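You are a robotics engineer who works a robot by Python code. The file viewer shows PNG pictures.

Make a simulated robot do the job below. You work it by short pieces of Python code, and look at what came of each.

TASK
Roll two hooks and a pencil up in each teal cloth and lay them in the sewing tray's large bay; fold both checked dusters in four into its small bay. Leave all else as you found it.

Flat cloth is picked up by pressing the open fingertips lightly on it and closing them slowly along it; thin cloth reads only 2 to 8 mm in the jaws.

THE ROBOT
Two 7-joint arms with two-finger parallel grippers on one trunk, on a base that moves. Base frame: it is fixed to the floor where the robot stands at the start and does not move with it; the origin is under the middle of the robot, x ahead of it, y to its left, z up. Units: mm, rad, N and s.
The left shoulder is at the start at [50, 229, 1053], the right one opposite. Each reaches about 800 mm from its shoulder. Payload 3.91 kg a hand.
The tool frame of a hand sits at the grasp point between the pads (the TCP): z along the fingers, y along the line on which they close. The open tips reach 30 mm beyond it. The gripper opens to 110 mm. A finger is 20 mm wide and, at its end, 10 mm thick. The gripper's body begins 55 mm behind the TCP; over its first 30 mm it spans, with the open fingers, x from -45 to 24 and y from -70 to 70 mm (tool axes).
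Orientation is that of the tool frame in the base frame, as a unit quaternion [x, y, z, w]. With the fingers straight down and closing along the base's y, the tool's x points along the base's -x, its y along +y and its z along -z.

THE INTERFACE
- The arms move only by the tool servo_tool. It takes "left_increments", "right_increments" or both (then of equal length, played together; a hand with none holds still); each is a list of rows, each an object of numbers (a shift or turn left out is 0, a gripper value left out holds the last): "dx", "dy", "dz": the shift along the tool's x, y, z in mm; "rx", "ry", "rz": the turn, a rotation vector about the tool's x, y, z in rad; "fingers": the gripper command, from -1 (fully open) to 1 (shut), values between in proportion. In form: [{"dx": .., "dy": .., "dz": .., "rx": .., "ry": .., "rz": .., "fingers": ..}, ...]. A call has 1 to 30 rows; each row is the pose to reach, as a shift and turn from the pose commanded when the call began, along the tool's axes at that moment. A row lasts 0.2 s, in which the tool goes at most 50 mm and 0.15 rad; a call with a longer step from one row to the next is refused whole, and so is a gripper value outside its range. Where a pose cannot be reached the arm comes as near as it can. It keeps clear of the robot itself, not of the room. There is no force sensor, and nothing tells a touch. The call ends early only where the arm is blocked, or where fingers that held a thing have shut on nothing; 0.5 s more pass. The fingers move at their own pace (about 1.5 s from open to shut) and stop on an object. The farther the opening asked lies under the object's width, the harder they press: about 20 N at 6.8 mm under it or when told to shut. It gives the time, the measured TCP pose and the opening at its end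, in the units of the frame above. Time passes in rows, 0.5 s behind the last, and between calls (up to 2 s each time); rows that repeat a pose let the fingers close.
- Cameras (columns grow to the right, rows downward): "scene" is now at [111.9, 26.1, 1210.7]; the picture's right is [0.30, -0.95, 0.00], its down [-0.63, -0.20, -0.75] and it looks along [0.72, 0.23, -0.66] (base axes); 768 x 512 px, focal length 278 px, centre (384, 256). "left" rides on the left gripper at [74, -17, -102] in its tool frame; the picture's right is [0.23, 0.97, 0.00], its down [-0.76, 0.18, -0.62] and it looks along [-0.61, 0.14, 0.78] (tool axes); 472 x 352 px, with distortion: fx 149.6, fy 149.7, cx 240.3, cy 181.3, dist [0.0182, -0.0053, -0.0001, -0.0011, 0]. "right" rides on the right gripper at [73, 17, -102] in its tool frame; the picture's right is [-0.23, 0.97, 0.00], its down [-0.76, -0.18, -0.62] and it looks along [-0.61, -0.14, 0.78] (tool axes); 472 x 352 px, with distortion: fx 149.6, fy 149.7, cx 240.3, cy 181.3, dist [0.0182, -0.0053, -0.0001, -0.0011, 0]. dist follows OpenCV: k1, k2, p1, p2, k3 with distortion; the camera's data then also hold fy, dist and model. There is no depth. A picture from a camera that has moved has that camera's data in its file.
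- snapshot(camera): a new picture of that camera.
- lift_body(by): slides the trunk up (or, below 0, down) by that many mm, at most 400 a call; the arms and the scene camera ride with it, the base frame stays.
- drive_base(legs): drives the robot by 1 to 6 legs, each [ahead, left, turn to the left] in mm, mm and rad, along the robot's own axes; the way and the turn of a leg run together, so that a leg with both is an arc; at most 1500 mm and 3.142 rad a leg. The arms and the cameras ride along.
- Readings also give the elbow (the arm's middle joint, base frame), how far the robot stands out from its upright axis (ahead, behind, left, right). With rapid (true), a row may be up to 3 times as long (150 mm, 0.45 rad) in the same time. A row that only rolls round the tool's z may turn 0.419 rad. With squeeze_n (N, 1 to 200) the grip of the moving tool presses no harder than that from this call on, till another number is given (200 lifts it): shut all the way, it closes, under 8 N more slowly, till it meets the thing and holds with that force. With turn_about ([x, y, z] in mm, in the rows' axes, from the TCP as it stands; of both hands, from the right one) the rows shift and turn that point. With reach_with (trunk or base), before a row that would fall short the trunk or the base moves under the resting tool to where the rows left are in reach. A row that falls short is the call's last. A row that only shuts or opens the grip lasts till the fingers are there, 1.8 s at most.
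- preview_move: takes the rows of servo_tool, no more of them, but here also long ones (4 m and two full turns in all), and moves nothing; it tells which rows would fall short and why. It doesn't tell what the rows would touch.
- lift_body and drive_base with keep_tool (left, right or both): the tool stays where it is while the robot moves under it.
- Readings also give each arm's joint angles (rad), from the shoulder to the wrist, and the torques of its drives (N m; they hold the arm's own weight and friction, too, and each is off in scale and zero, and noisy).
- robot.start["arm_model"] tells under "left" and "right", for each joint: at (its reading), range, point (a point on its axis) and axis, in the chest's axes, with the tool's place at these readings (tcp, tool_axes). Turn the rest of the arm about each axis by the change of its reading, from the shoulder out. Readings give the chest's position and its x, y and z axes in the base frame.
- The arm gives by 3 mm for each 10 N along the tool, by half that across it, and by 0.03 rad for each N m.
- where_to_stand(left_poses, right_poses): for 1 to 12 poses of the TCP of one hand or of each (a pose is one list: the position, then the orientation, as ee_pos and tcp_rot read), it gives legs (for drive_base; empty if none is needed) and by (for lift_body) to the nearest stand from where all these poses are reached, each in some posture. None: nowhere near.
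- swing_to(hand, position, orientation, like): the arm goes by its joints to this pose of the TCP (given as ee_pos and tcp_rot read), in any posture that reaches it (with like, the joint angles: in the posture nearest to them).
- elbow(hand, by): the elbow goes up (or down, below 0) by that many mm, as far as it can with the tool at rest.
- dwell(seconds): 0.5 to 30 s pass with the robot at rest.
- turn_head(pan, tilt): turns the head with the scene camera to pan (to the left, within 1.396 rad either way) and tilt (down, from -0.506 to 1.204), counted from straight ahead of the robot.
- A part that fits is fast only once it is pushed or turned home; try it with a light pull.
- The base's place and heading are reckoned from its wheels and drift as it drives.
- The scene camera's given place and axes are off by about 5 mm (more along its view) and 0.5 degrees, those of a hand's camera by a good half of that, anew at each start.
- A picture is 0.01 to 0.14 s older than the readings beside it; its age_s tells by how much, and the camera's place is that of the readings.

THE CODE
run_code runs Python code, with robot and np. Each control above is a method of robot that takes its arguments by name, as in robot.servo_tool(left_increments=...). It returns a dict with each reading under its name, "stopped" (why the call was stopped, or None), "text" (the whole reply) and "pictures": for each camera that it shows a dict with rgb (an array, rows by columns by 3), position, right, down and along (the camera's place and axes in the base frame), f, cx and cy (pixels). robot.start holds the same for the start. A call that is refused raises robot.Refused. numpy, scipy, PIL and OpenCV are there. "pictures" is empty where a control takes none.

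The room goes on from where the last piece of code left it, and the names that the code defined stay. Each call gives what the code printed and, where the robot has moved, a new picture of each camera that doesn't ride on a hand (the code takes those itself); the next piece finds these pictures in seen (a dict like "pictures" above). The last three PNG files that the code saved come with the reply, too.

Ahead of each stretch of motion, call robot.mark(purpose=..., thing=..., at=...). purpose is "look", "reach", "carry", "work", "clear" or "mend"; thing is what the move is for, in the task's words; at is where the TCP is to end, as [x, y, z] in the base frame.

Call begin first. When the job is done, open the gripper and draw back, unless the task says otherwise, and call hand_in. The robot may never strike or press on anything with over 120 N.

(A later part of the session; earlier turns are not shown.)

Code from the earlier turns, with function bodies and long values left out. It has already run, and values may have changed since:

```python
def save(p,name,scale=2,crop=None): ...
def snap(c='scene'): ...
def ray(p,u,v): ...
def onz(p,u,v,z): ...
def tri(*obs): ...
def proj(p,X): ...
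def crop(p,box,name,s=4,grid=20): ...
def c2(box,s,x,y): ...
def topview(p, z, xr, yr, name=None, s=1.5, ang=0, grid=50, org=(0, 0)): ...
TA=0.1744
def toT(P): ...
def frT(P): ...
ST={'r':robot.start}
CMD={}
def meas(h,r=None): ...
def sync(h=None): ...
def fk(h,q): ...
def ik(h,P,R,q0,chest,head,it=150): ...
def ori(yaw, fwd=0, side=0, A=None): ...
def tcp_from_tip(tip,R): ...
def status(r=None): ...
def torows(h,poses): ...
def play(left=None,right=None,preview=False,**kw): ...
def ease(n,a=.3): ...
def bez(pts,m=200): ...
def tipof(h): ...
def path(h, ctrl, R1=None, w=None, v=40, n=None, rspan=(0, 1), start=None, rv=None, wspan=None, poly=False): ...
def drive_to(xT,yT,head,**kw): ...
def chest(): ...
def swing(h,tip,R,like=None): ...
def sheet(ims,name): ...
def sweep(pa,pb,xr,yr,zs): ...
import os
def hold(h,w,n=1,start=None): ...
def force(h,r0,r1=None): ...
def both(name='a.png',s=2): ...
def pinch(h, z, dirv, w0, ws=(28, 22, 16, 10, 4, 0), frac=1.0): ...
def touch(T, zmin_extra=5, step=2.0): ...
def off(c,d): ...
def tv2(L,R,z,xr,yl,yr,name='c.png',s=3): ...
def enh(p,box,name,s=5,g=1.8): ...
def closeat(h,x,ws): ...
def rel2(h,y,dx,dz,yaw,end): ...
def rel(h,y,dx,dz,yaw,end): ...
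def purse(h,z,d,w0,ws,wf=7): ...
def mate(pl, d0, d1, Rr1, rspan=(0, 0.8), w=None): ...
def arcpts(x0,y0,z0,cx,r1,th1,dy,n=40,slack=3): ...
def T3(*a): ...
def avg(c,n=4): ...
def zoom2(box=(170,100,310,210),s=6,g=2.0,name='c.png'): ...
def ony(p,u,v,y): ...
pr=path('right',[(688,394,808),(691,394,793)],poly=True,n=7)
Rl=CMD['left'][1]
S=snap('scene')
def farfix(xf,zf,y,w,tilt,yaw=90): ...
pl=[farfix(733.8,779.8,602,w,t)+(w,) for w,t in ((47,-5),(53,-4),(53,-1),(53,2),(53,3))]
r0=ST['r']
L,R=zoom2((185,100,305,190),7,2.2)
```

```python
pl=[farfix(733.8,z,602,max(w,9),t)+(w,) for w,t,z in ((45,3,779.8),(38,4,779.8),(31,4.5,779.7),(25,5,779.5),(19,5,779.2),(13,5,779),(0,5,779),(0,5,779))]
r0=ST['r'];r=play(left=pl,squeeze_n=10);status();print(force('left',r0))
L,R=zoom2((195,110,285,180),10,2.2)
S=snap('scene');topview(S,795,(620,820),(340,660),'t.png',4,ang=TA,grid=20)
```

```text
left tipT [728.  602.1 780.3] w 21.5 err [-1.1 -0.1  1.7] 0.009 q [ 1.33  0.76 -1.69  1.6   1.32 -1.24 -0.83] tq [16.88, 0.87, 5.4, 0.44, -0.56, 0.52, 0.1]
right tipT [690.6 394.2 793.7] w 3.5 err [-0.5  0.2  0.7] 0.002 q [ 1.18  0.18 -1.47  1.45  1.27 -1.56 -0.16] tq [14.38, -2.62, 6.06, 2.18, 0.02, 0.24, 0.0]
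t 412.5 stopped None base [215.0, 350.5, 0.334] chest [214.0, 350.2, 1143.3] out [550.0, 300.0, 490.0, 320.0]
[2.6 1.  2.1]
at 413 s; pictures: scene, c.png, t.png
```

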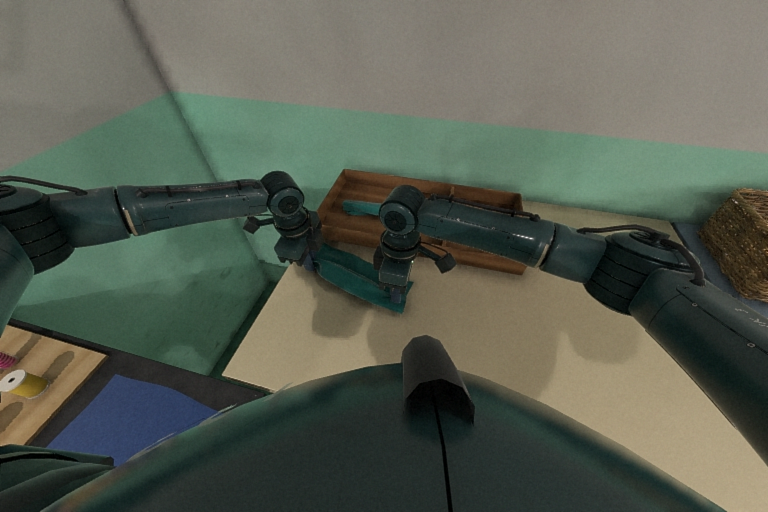

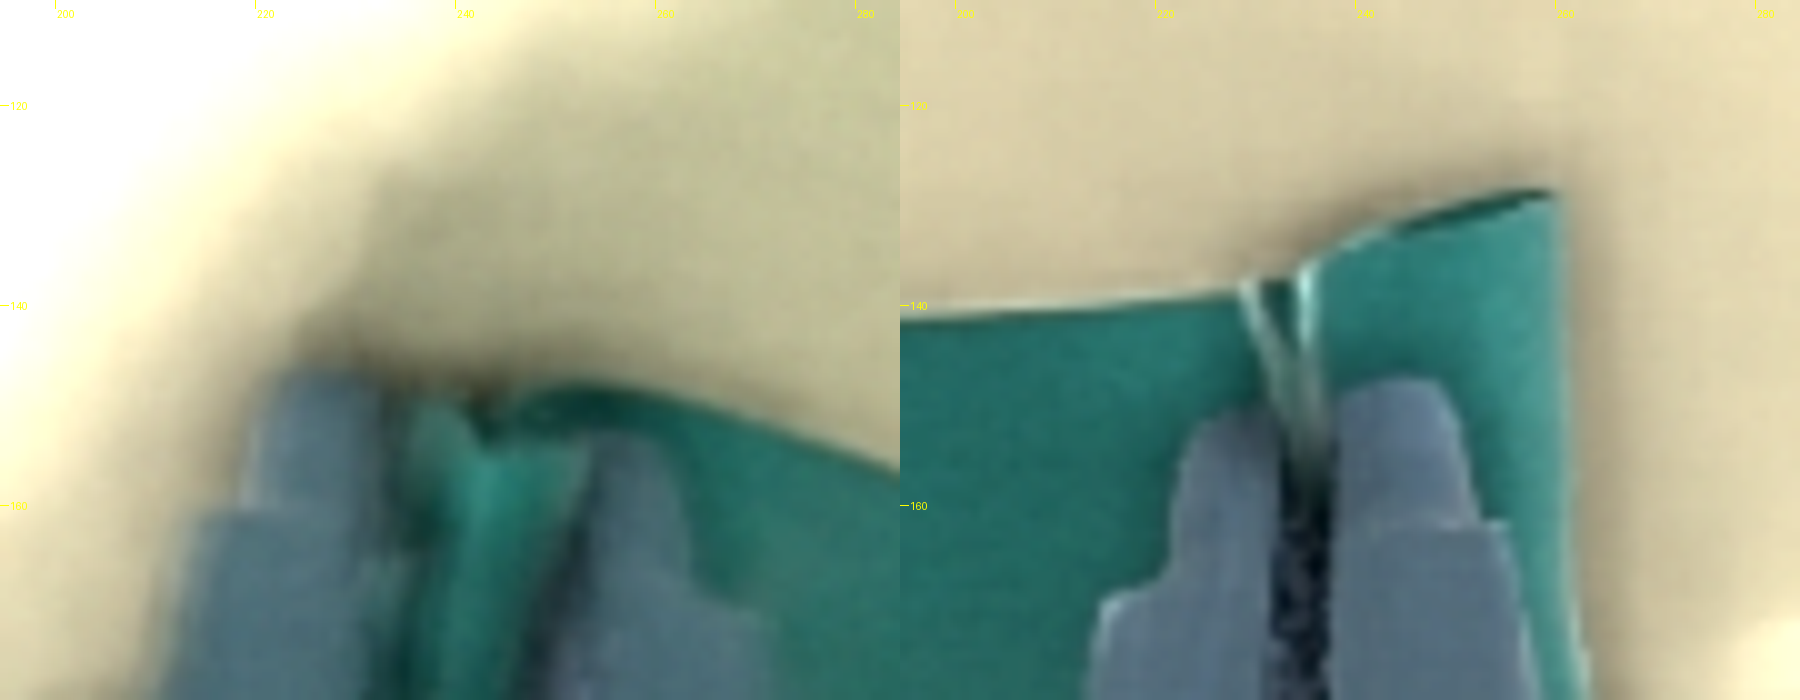

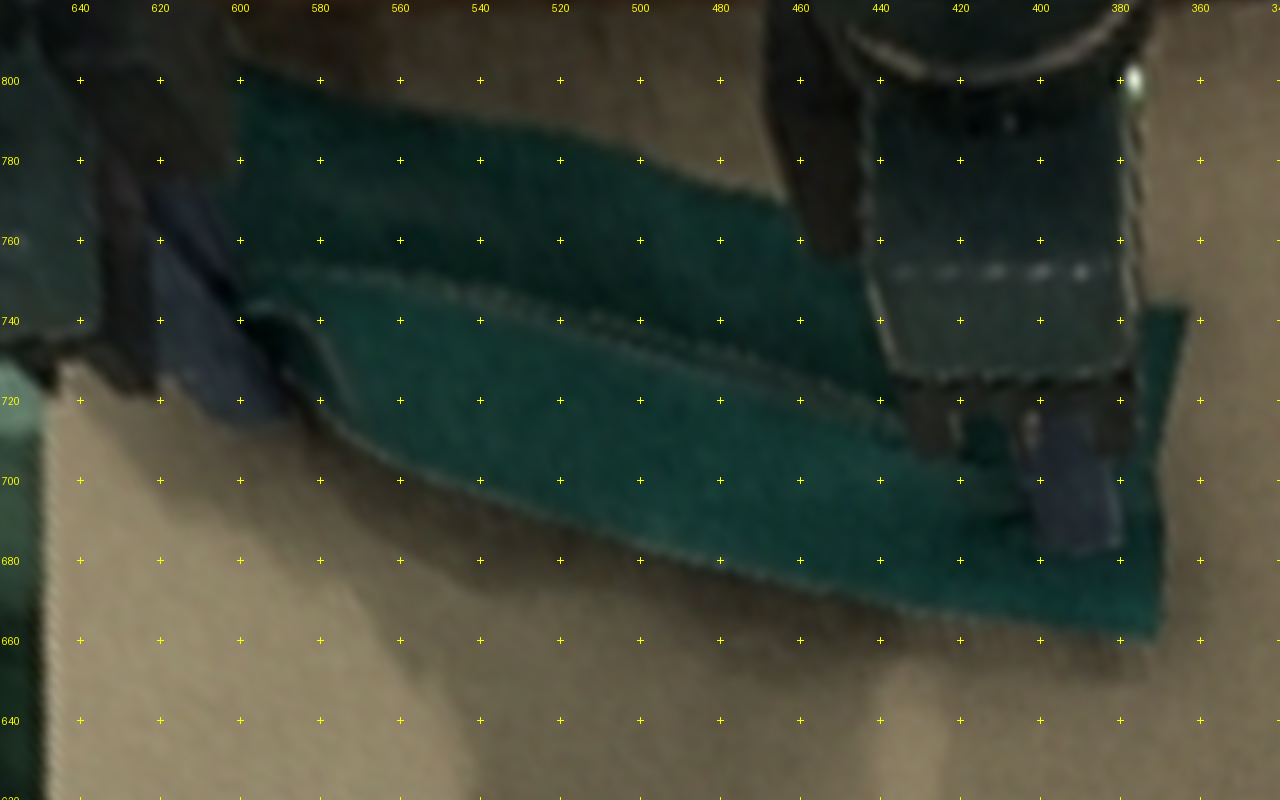

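```python
rr=robot.snapshot(camera='left');print({k:v for k,v in rr.items() if 'grip' in k or k=='t'})
L,R=zoom2((195,110,285,200),10,2.2)
S=avg('scene');enh(S,(280,225,430,325),'s.png',9,2.0)
```

```text
{}
at 413 s; pictures: c.png, s.png
```

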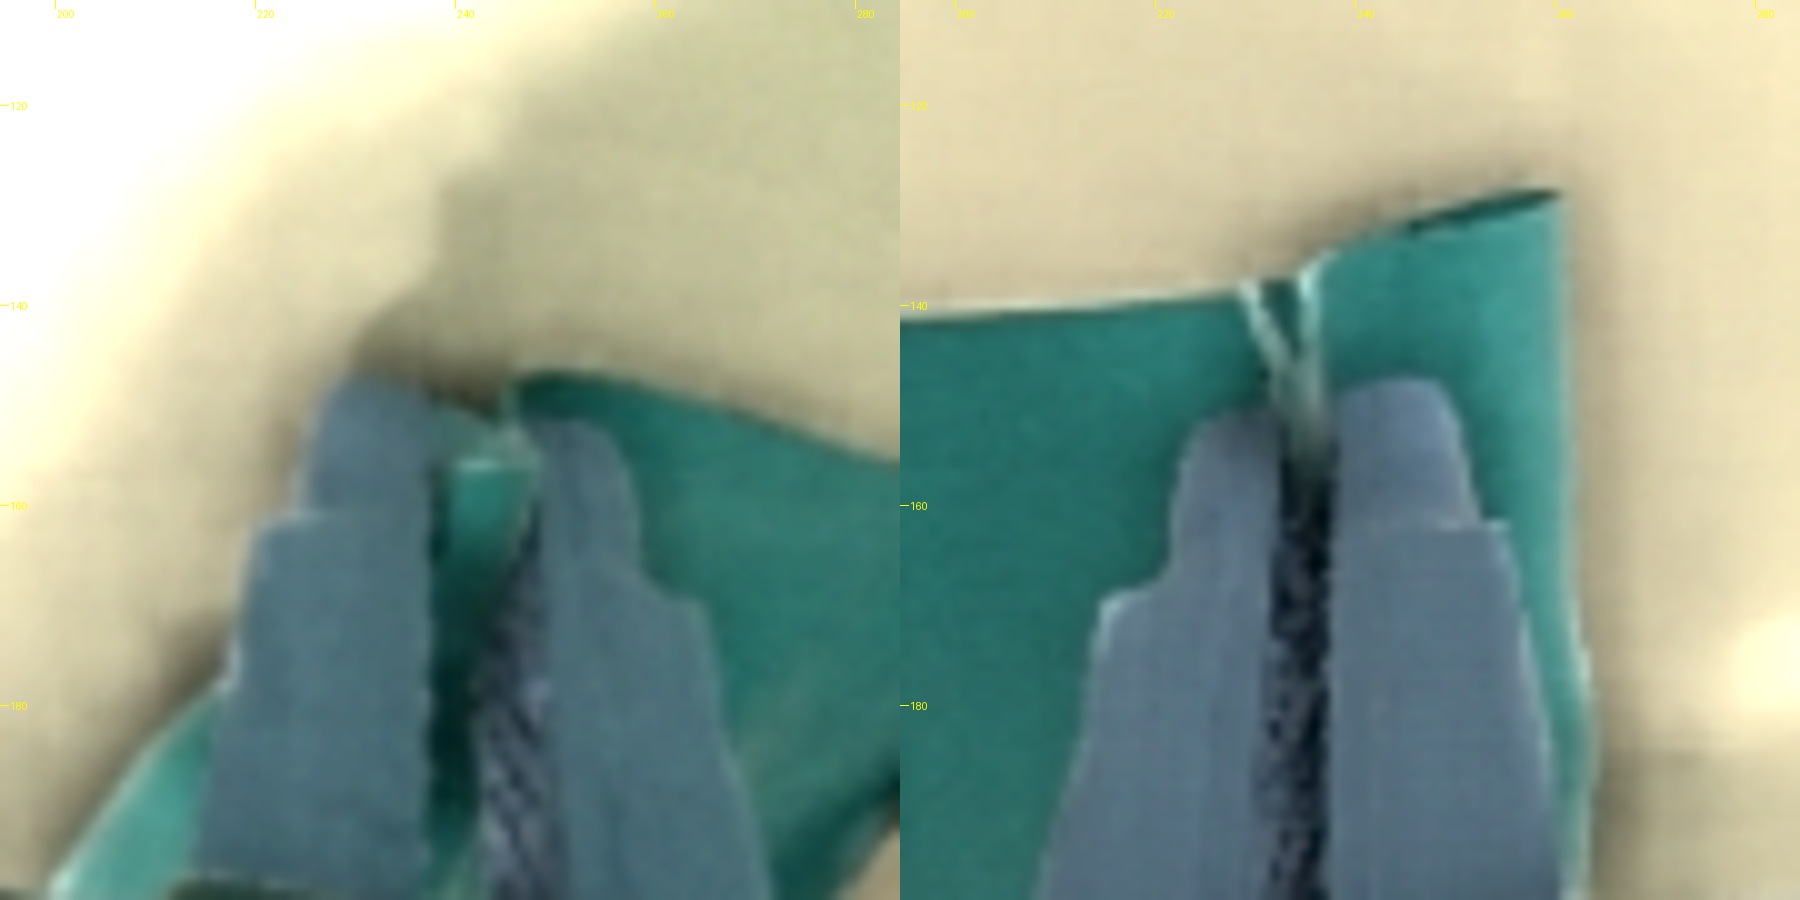

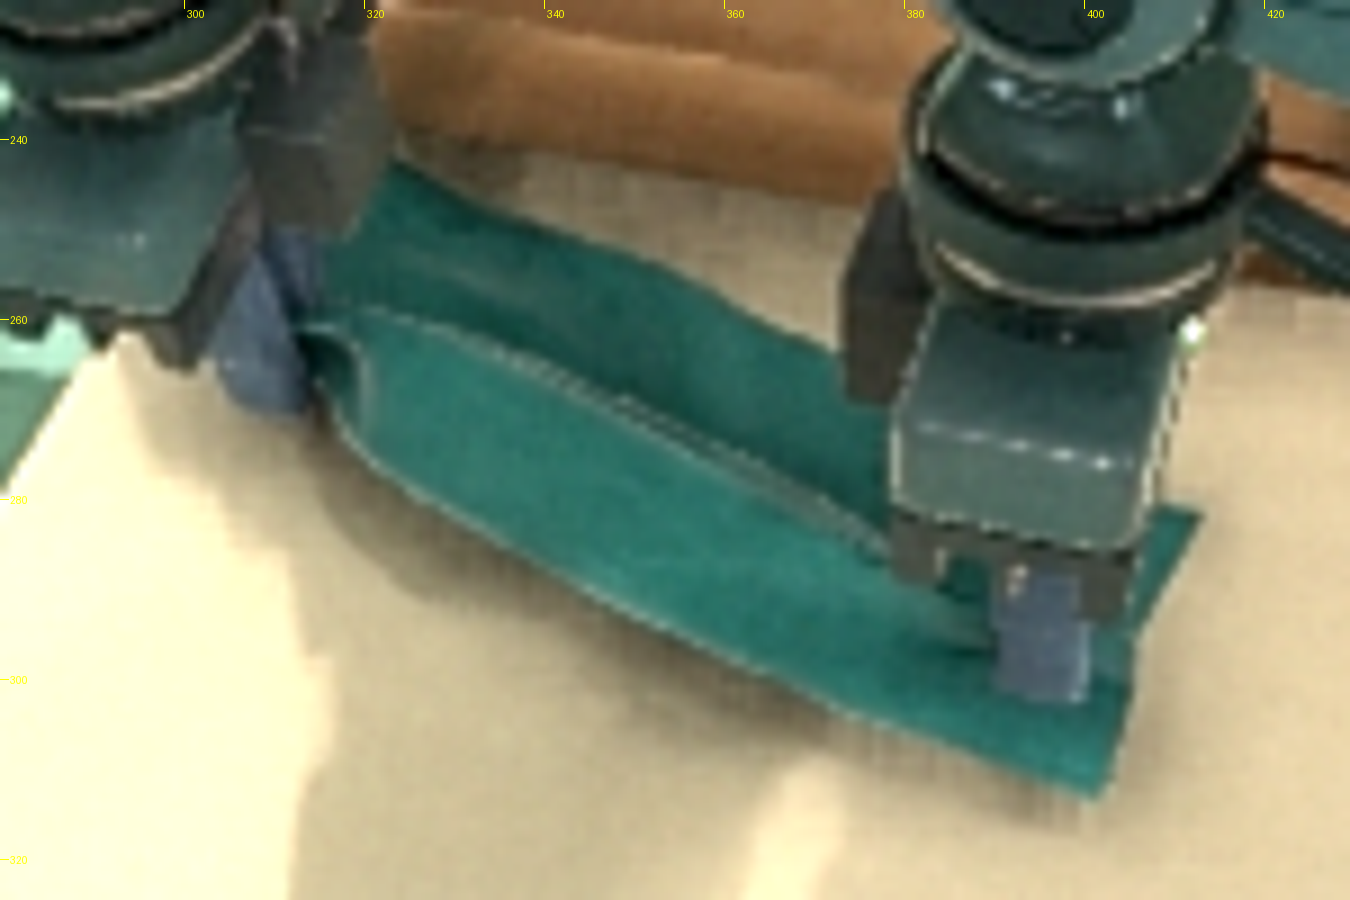

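```python
robot.mark(purpose='carry',thing='second roll to the large bay of the sewing tray',at=frT([850,573,830]).round().tolist())
r=play(left=path('left',[(727,601,800),(716,601,816)],ori(90,3),n=5),right=path('right',[(698,394,808),(714,394,822)],ori(-90,0),n=5));status()
L,R=zoom2((185,100,305,200),7,2.2)
S=avg('scene');enh(S,(280,225,430,325),'s.png',9,2.0)
```

```text
left tipT [716.2 601.2 815.9] w 8.0 err [ 0.1  0.2 -0.1] 0.003 q [ 1.39  0.8  -1.66  1.68  1.38 -1.33 -0.82] tq [17.54, 0.2, 6.14, 0.67, -0.03, -0.02, 0.09]
right tipT [713.9 394.2 822.9] w 3.5 err [-0.2  0.1  0.9] 0.002 q [ 1.25  0.18 -1.48  1.48  1.25 -1.57 -0.14] tq [15.03, -1.35, 6.08, 2.03, -0.14, 0.32, 0.11]
t 414.6 stopped None base [215.0, 350.4, 0.336] chest [214.4, 350.5, 1142.8] out [540.0, 300.0, 500.0, 330.0]
at 415 s; pictures: scene, c.png, s.png
```

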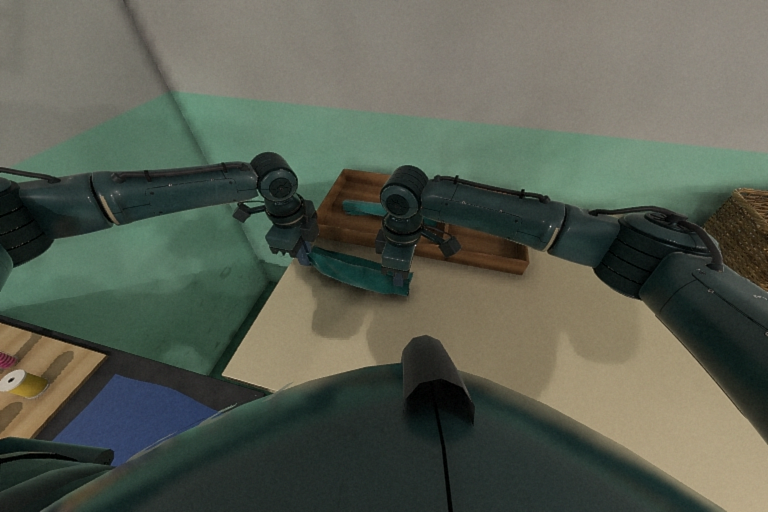

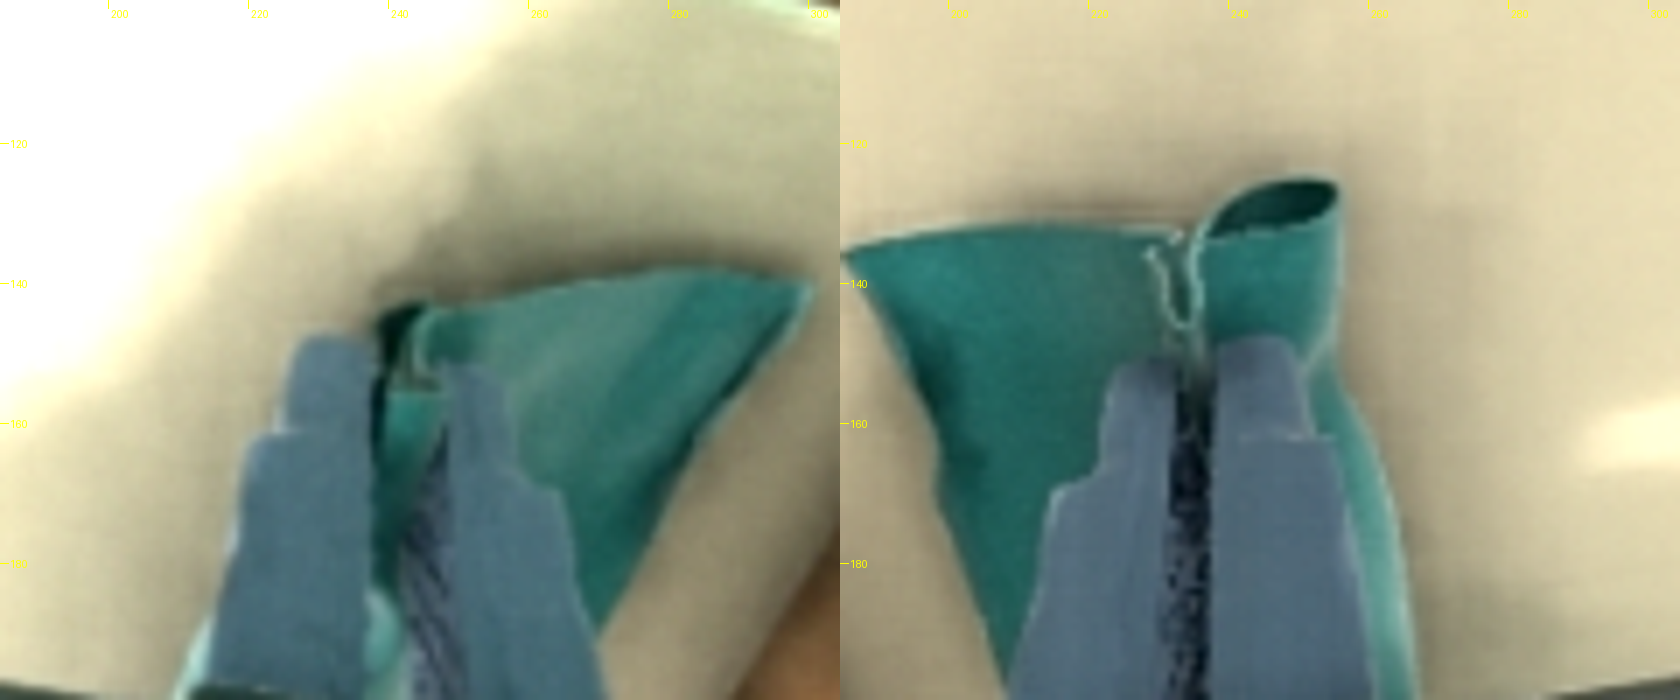

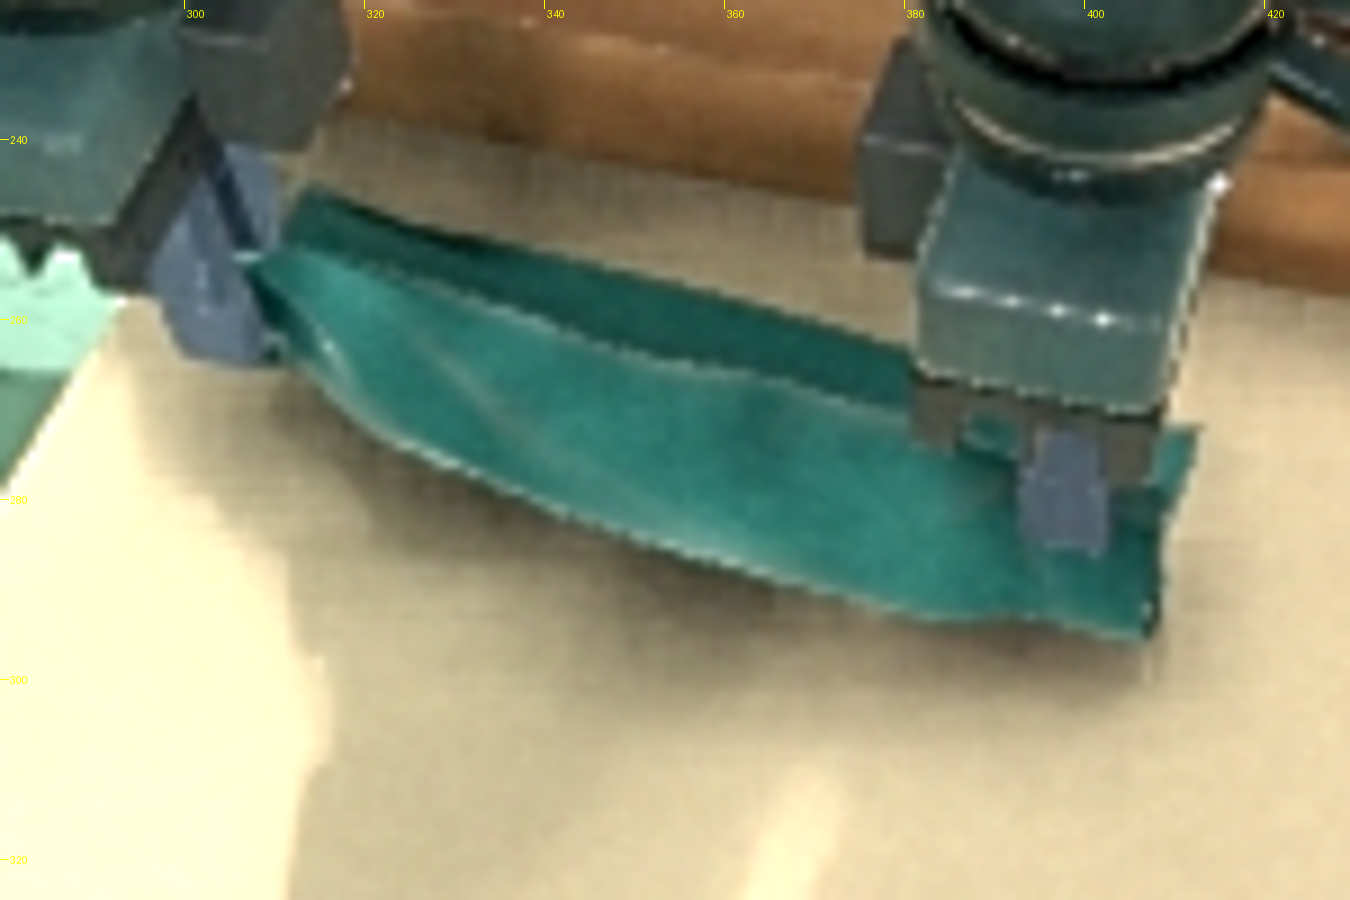

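```python
seq=[(858,579,856),(878,579,839),(898,579,823),(886,579,821),(874,579,814),(868,579,805)]
for tilt in (15,20,25,30):
    pl=path('left',[(716,601,900),(760,595,950),(850,580,930),(856,579,880)],ori(90,tilt),n=16,rspan=(.15,.9))
    pr=path('right',[(719,394,903),(766,388,953),(859,373,933),(865,372,883)],ori(-90,tilt),n=16,rspan=(.15,.9))
    pl+=path('left',seq,poly=True,n=12,start=pl[-1]);pr+=path('right',off(seq,[9,-207,3]),poly=True,n=12,start=pr[-1])
    print(tilt);play(left=pl,right=pr,preview=True)
```

```text
15
every row is in reach
20
every row is in reach
25
every row is in reach
30
every row is in reach
at 415 s; pictures: scene
```

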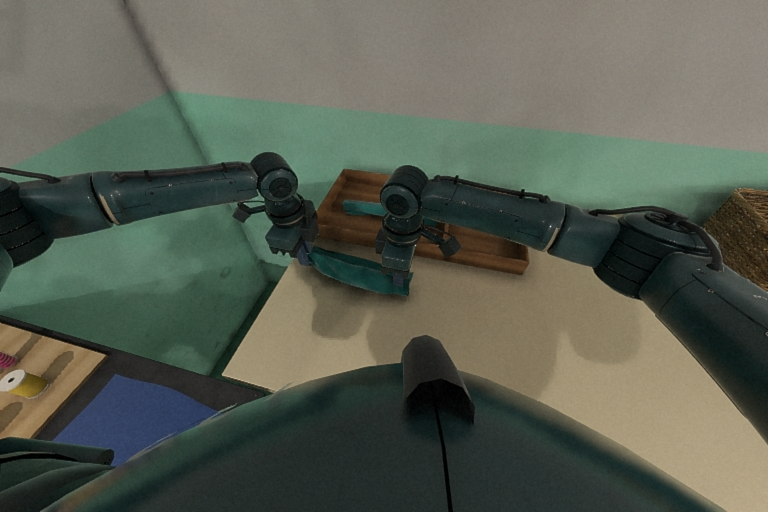

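```python
r=play(left=path('left',[(717,600,845)],ori(90,4),n=3),right=path('right',[(720,393.5,848)],ori(-90,4),n=3));status()
L,R=zoom2((185,100,305,200),7,2.2)
S=avg('scene');enh(S,(280,215,430,315),'s.png',9,2.0)
```

```text
left tipT [717.2 600.  844.9] w 7.8 err [ 0.3  0.  -0.1] 0.003 q [ 1.43  0.82 -1.63  1.72  1.4  -1.38 -0.81] tq [17.54, -0.03, 5.96, 0.22, -0.04, 0.03, 0.06]
right tipT [719.8 393.7 848.3] w 3.5 err [-0.2  0.2  0.3] 0.001 q [ 1.3   0.2  -1.47  1.53  1.23 -1.6  -0.09] tq [14.59, -1.93, 6.36, 1.39, -0.1, 0.13, 0.08]
t 415.9 stopped None base [215.0, 350.5, 0.336] chest [214.5, 350.6, 1142.8] out [540.0, 300.0, 500.0, 330.0]
at 416 s; pictures: scene, c.png, s.png
```

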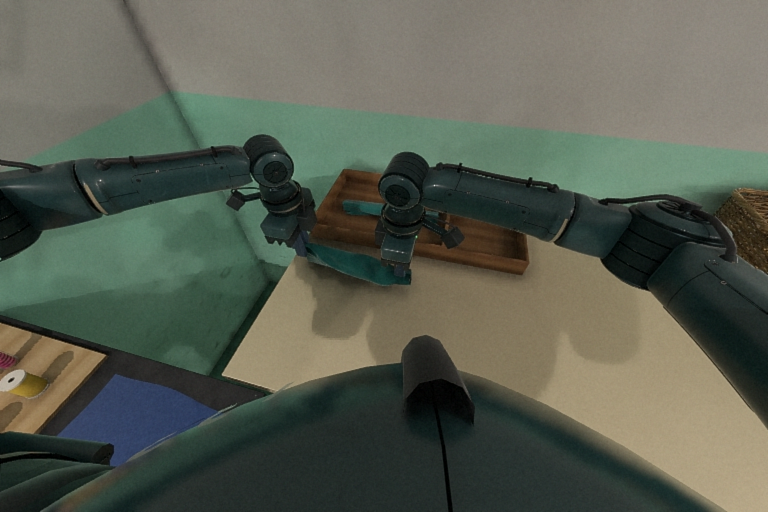

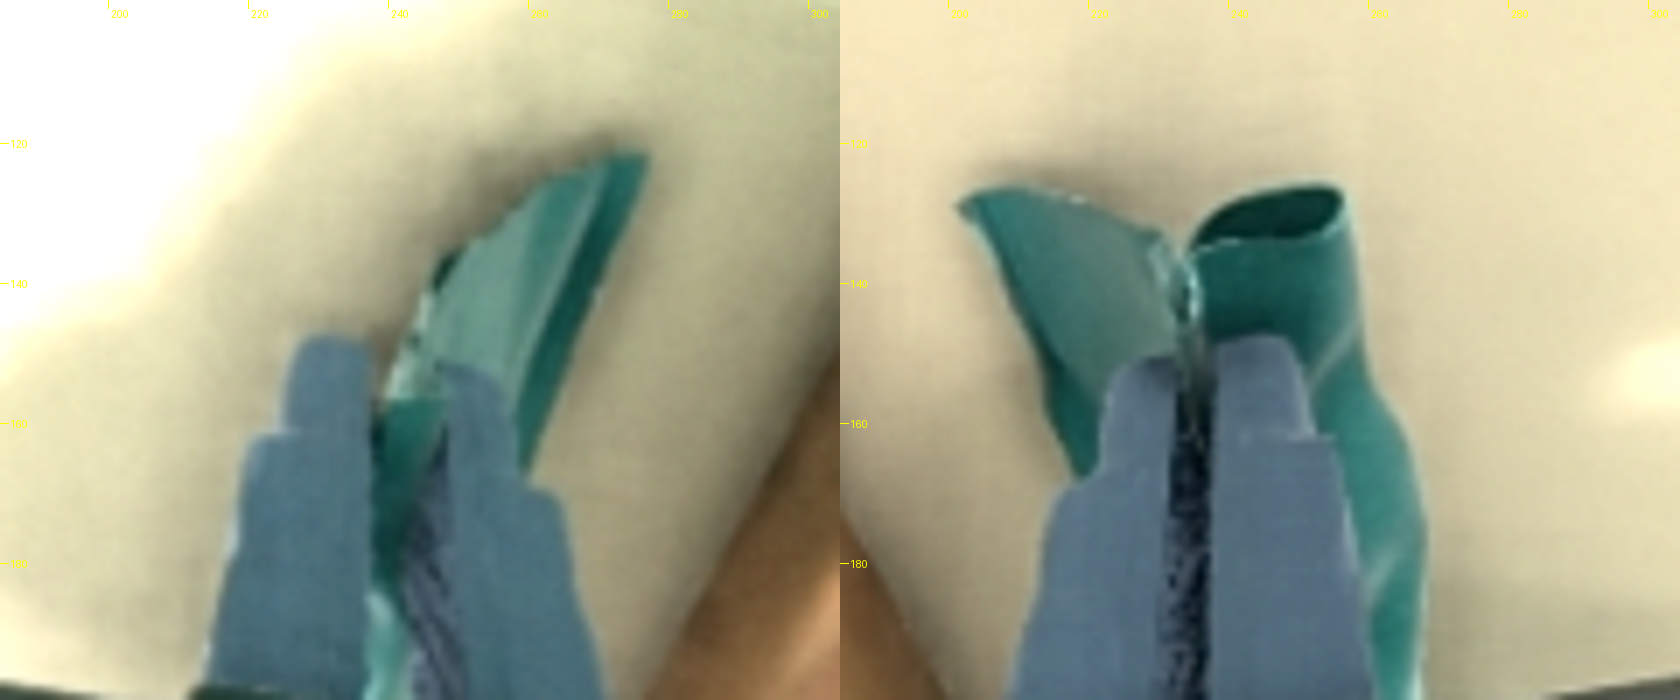

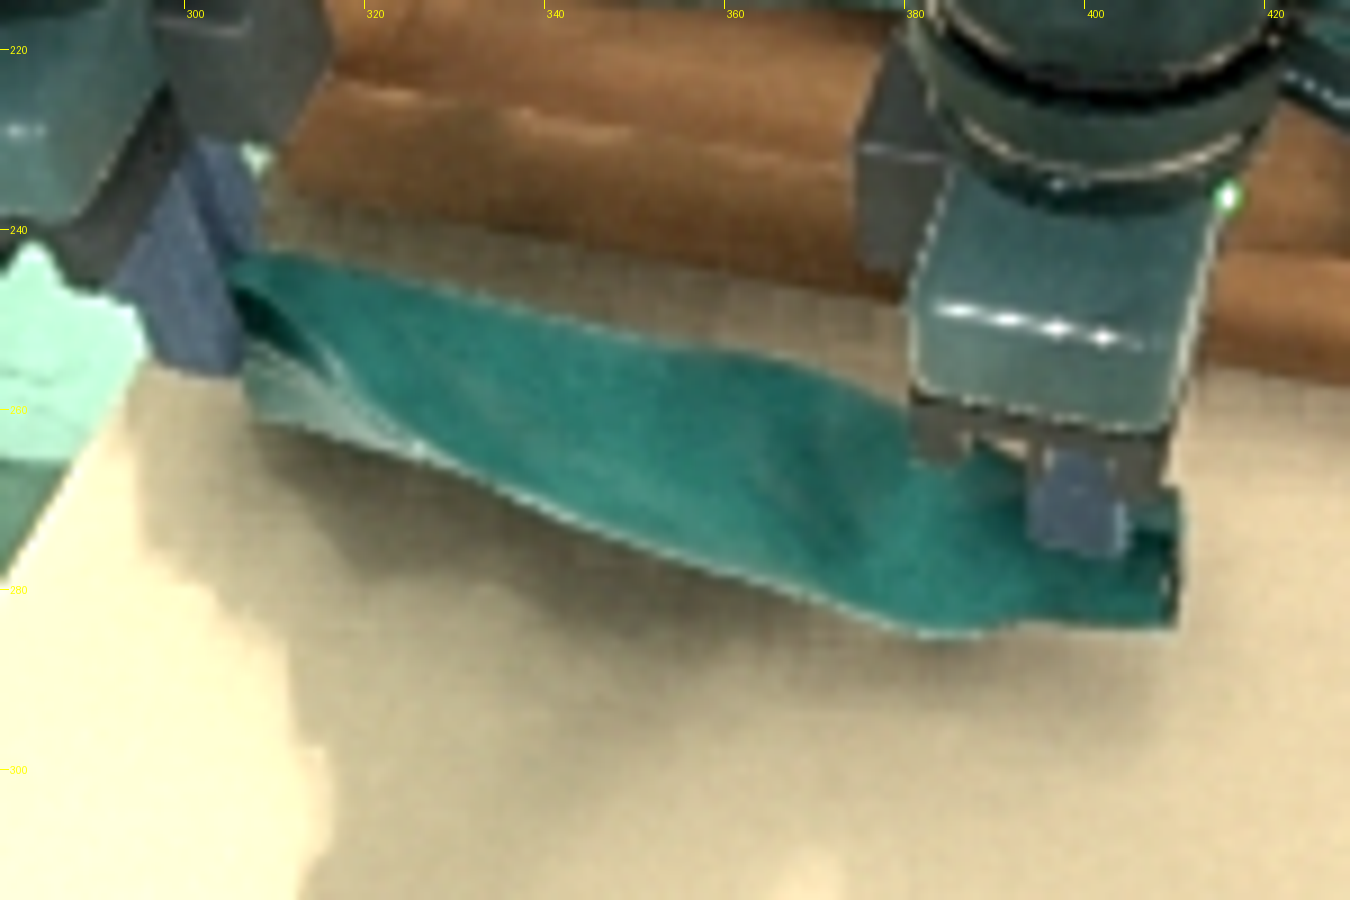

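```python
pl=path('left',[(720,599,890),(770,590,897),(830,581,892),(868,579,878)],ori(90,22),n=14,rspan=(.1,.9))
pr=path('right',[(724,392.5,893),(776,383.5,900),(838,374.5,895),(877,372.5,881)],ori(-90,22),n=14,rspan=(.1,.9))
print([np.round(toT(p+30*Rr.as_matrix()[:,2])).tolist() for p,Rr,w in pl])
r=play(left=pl,right=pr);status()
L,R=both('a.png')
S=avg('scene');enh(S,(300,170,460,280),'s.png',9,2.0)
```

```text
[[717.0, 600.0, 849.0], [719.0, 599.0, 857.0], [725.0, 598.0, 868.0], [736.0, 596.0, 878.0], [751.0, 594.0, 885.0], [766.0, 591.0, 888.0], [782.0, 589.0, 890.0], [798.0, 587.0, 890.0], [814.0, 584.0, 889.0], [830.0, 582.0, 887.0], [845.0, 581.0, 885.0], [856.0, 580.0, 882.0], [864.0, 579.0, 879.0], [868.0, 579.0, 878.0]]
left tipT [868.3 579.7 877.7] w 8.0 err [ 0.2  0.8 -0.3] 0.003 q [ 1.46  0.56 -1.6   1.32  1.27 -1.15 -0.91] tq [21.12, -0.72, 6.44, 0.53, -0.18, 0.46, 0.08]
right tipT [876.7 373.3 881.3] w 3.5 err [-0.3  0.8  0.3] 0.003 q [ 1.4   0.18 -1.5   1.21  1.04 -1.42 -0.36] tq [16.95, -1.71, 6.06, 0.96, -0.57, 0.43, 0.11]
t 419.1 stopped None base [215.0, 350.5, 0.336] chest [214.3, 350.6, 1143.7] out [660.0, 300.0, 440.0, 330.0]
at 419 s; pictures: scene, a.png, s.png
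```

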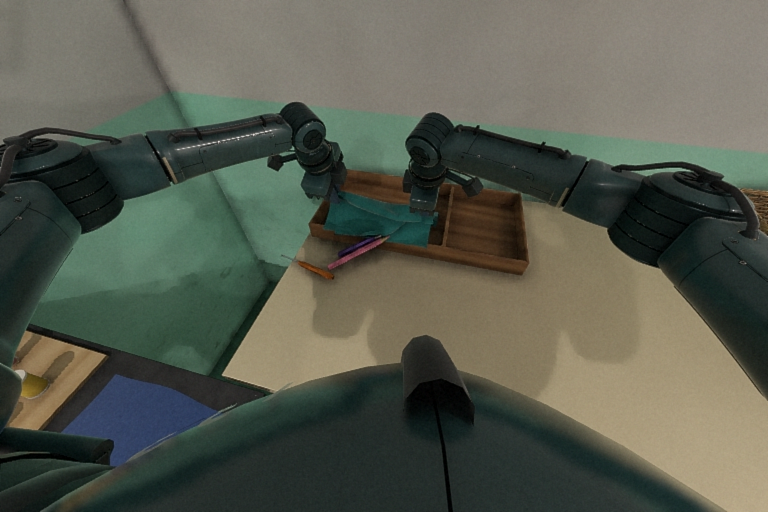

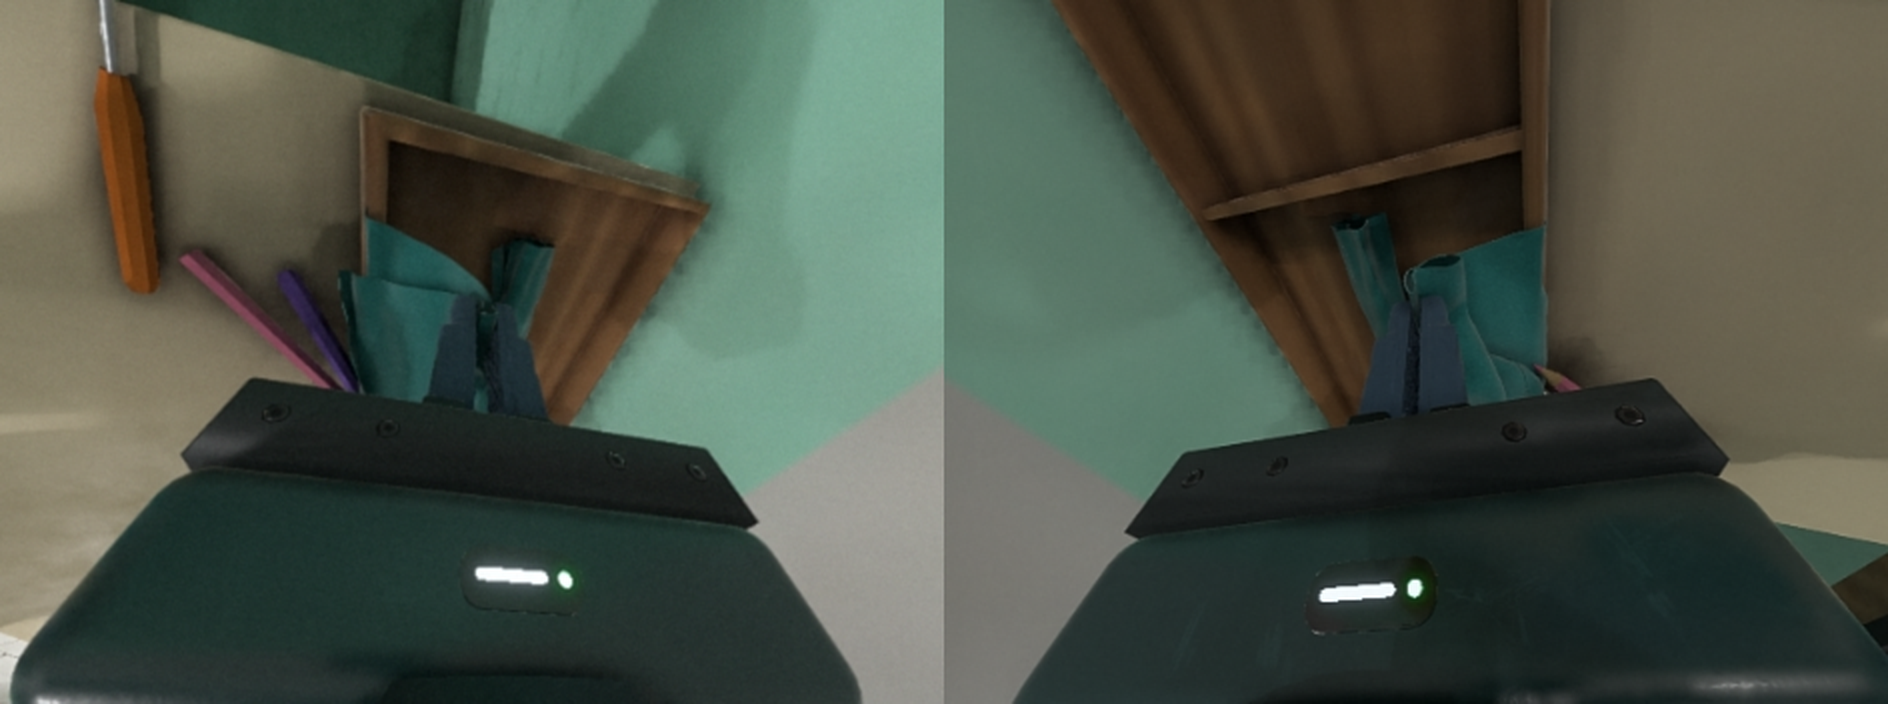

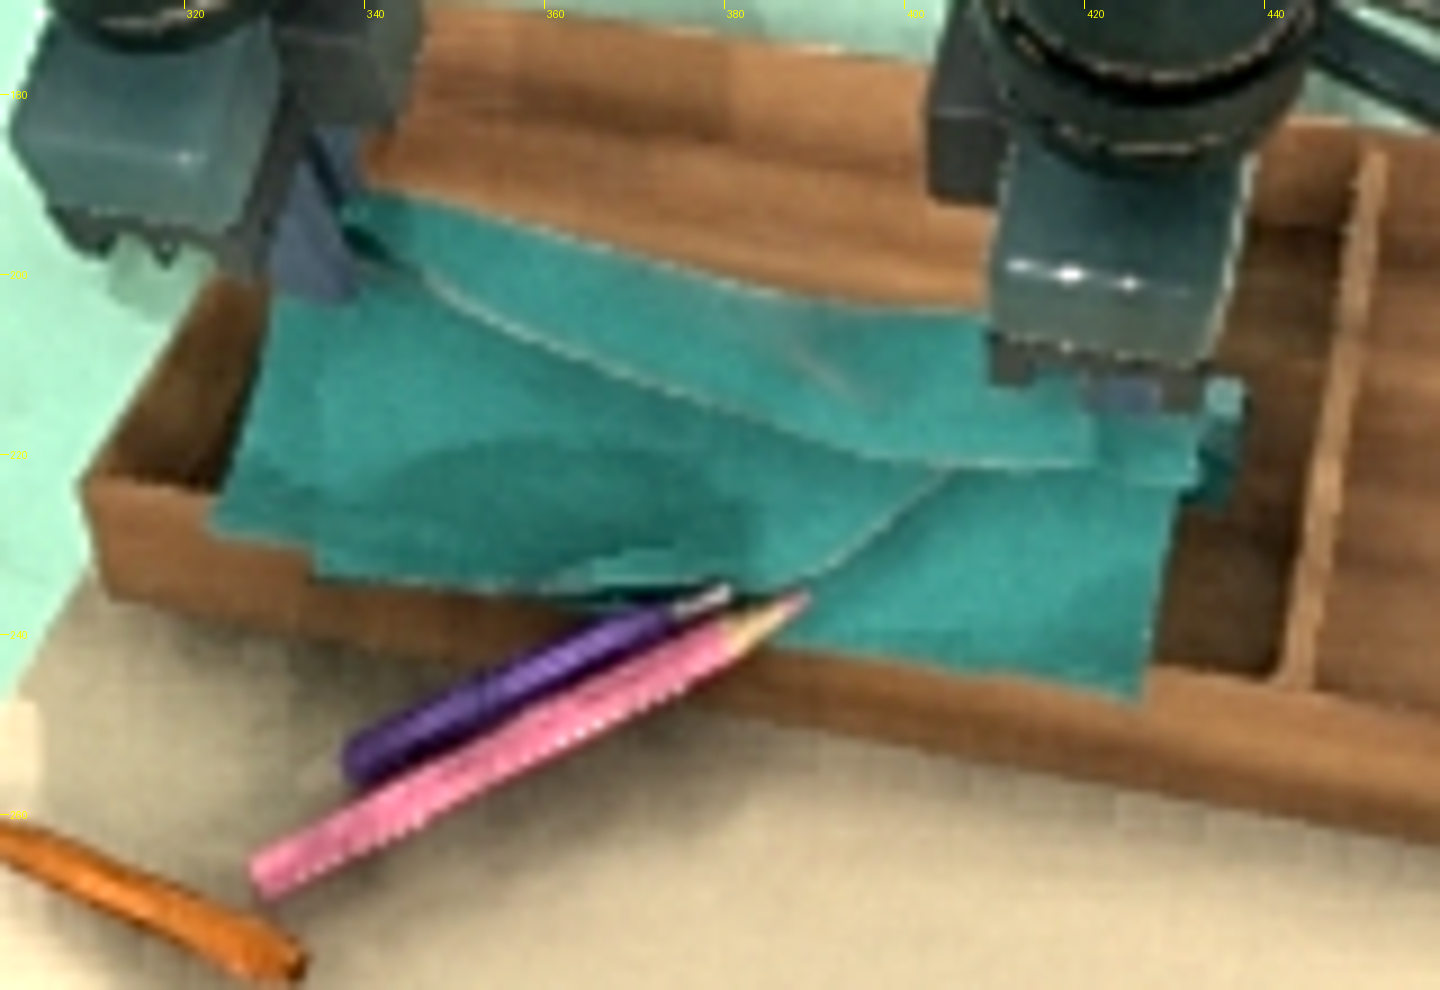

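```python
robot.mark(purpose='mend',thing='second teal cloth, lifted clear of the spilled hooks and pencil',at=frT([860,575,970]).round().tolist())
pl=path('left',[(876,579,900),(870,578,945)],ori(90,12),n=8);pr=path('right',[(885,372.5,903),(879,372,948)],ori(-90,12),n=8)
r=play(left=pl,right=pr);status()
L,R=both('a.png')
S=avg('scene');enh(S,(270,140,470,300),'s.png',7,1.8)
```

```text
left tipT [869.8 577.9 945.6] w 8.0 err [-0.3 -0.1  0.6] 0.003 q [ 1.58  0.45 -1.52  1.11  1.45 -1.43 -1.07] tq [22.12, -1.38, 5.47, -0.2, -0.15, 0.28, 0.06]
right tipT [878.5 372.7 948.2] w 3.5 err [-0.6  0.6  0.2] 0.005 q [ 1.51  0.11 -1.38  1.01  1.23 -1.59 -0.54] tq [17.63, -0.3, 5.51, 0.33, -0.29, 0.41, 0.05]
t 421.3 stopped None base [215.0, 350.5, 0.336] chest [214.4, 350.5, 1143.7] out [670.0, 300.0, 410.0, 320.0]
at 422 s; pictures: scene, a.png, s.png
```

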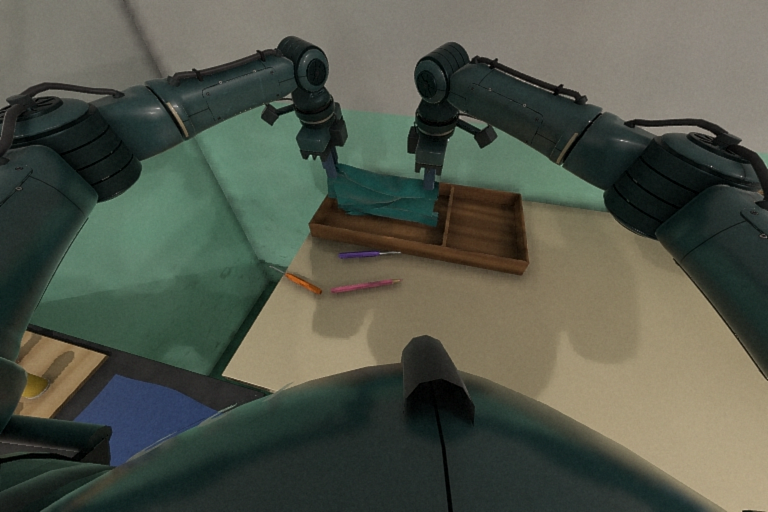

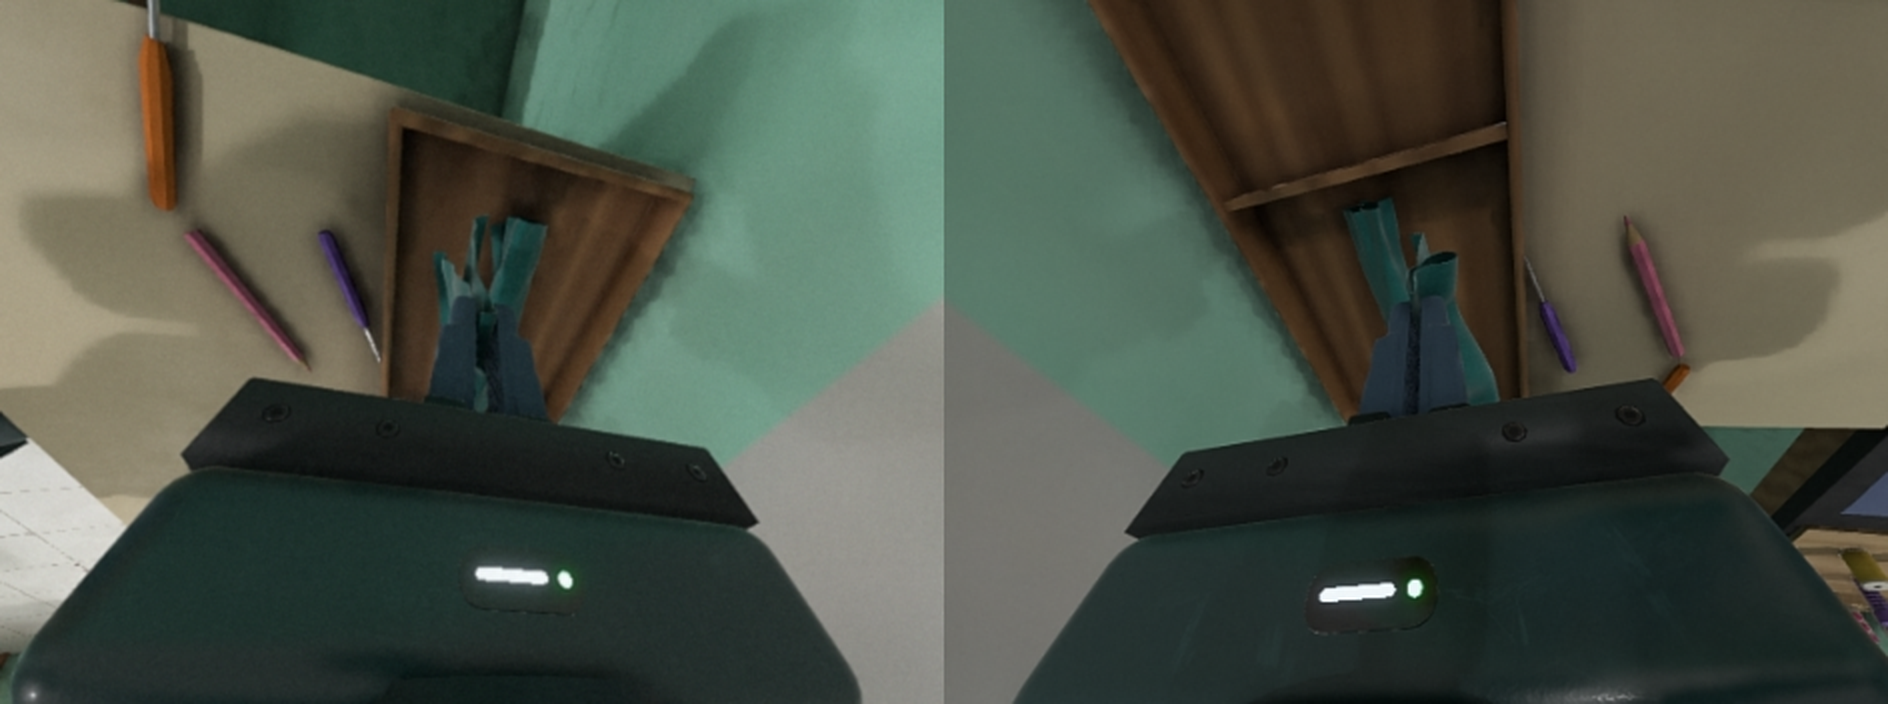

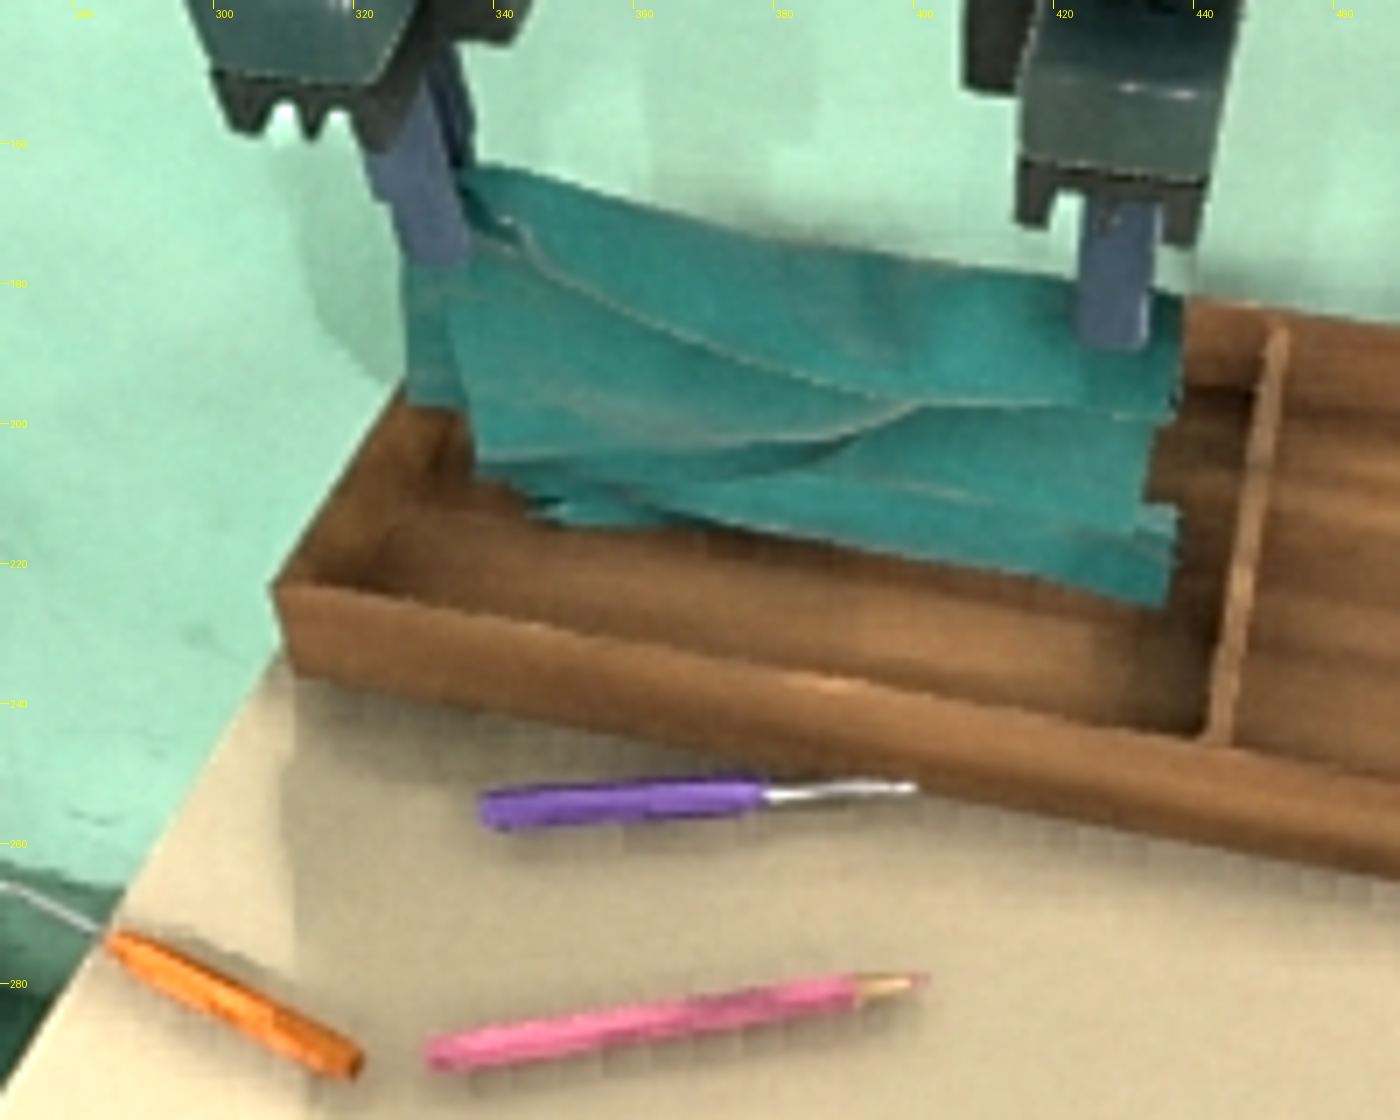

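```python
status()
S=avg('scene');L=avg('left');R=avg('right')
topview(L,790,(640,840),(380,720),'l.png',3,ang=TA,grid=20);topview(R,792,(640,840),(380,720),'r.png',3,ang=TA,grid=20);sheet(['l.png','r.png'],'c.png');os.remove('l.png');os.remove('r.png')
topview(S,793,(640,840),(380,720),'t.png',3,ang=TA,grid=20)
enh(L,(195,90,295,190),'l.png',8,2.2);enh(R,(185,90,285,190),'r.png',8,2.2);sheet(['l.png','r.png'],'a.png');os.remove('l.png');os.remove('r.png')
```

```text
left tipT [869.8 577.9 945.6] w 8.0 err [-0.3 -0.1  0.6] 0.003 q [ 1.58  0.45 -1.52  1.11  1.45 -1.43 -1.07] tq [22.12, -1.38, 5.47, -0.2, -0.15, 0.28, 0.06]
right tipT [878.5 372.7 948.2] w 3.5 err [-0.6  0.6  0.2] 0.005 q [ 1.51  0.11 -1.38  1.01  1.23 -1.59 -0.54] tq [17.63, -0.3, 5.51, 0.33, -0.29, 0.41, 0.05]
t 421.3 stopped None base [215.0, 350.5, 0.336] chest [214.4, 350.5, 1143.7] out [670.0, 300.0, 410.0, 320.0]
at 423 s; pictures: t.png, a.png
```

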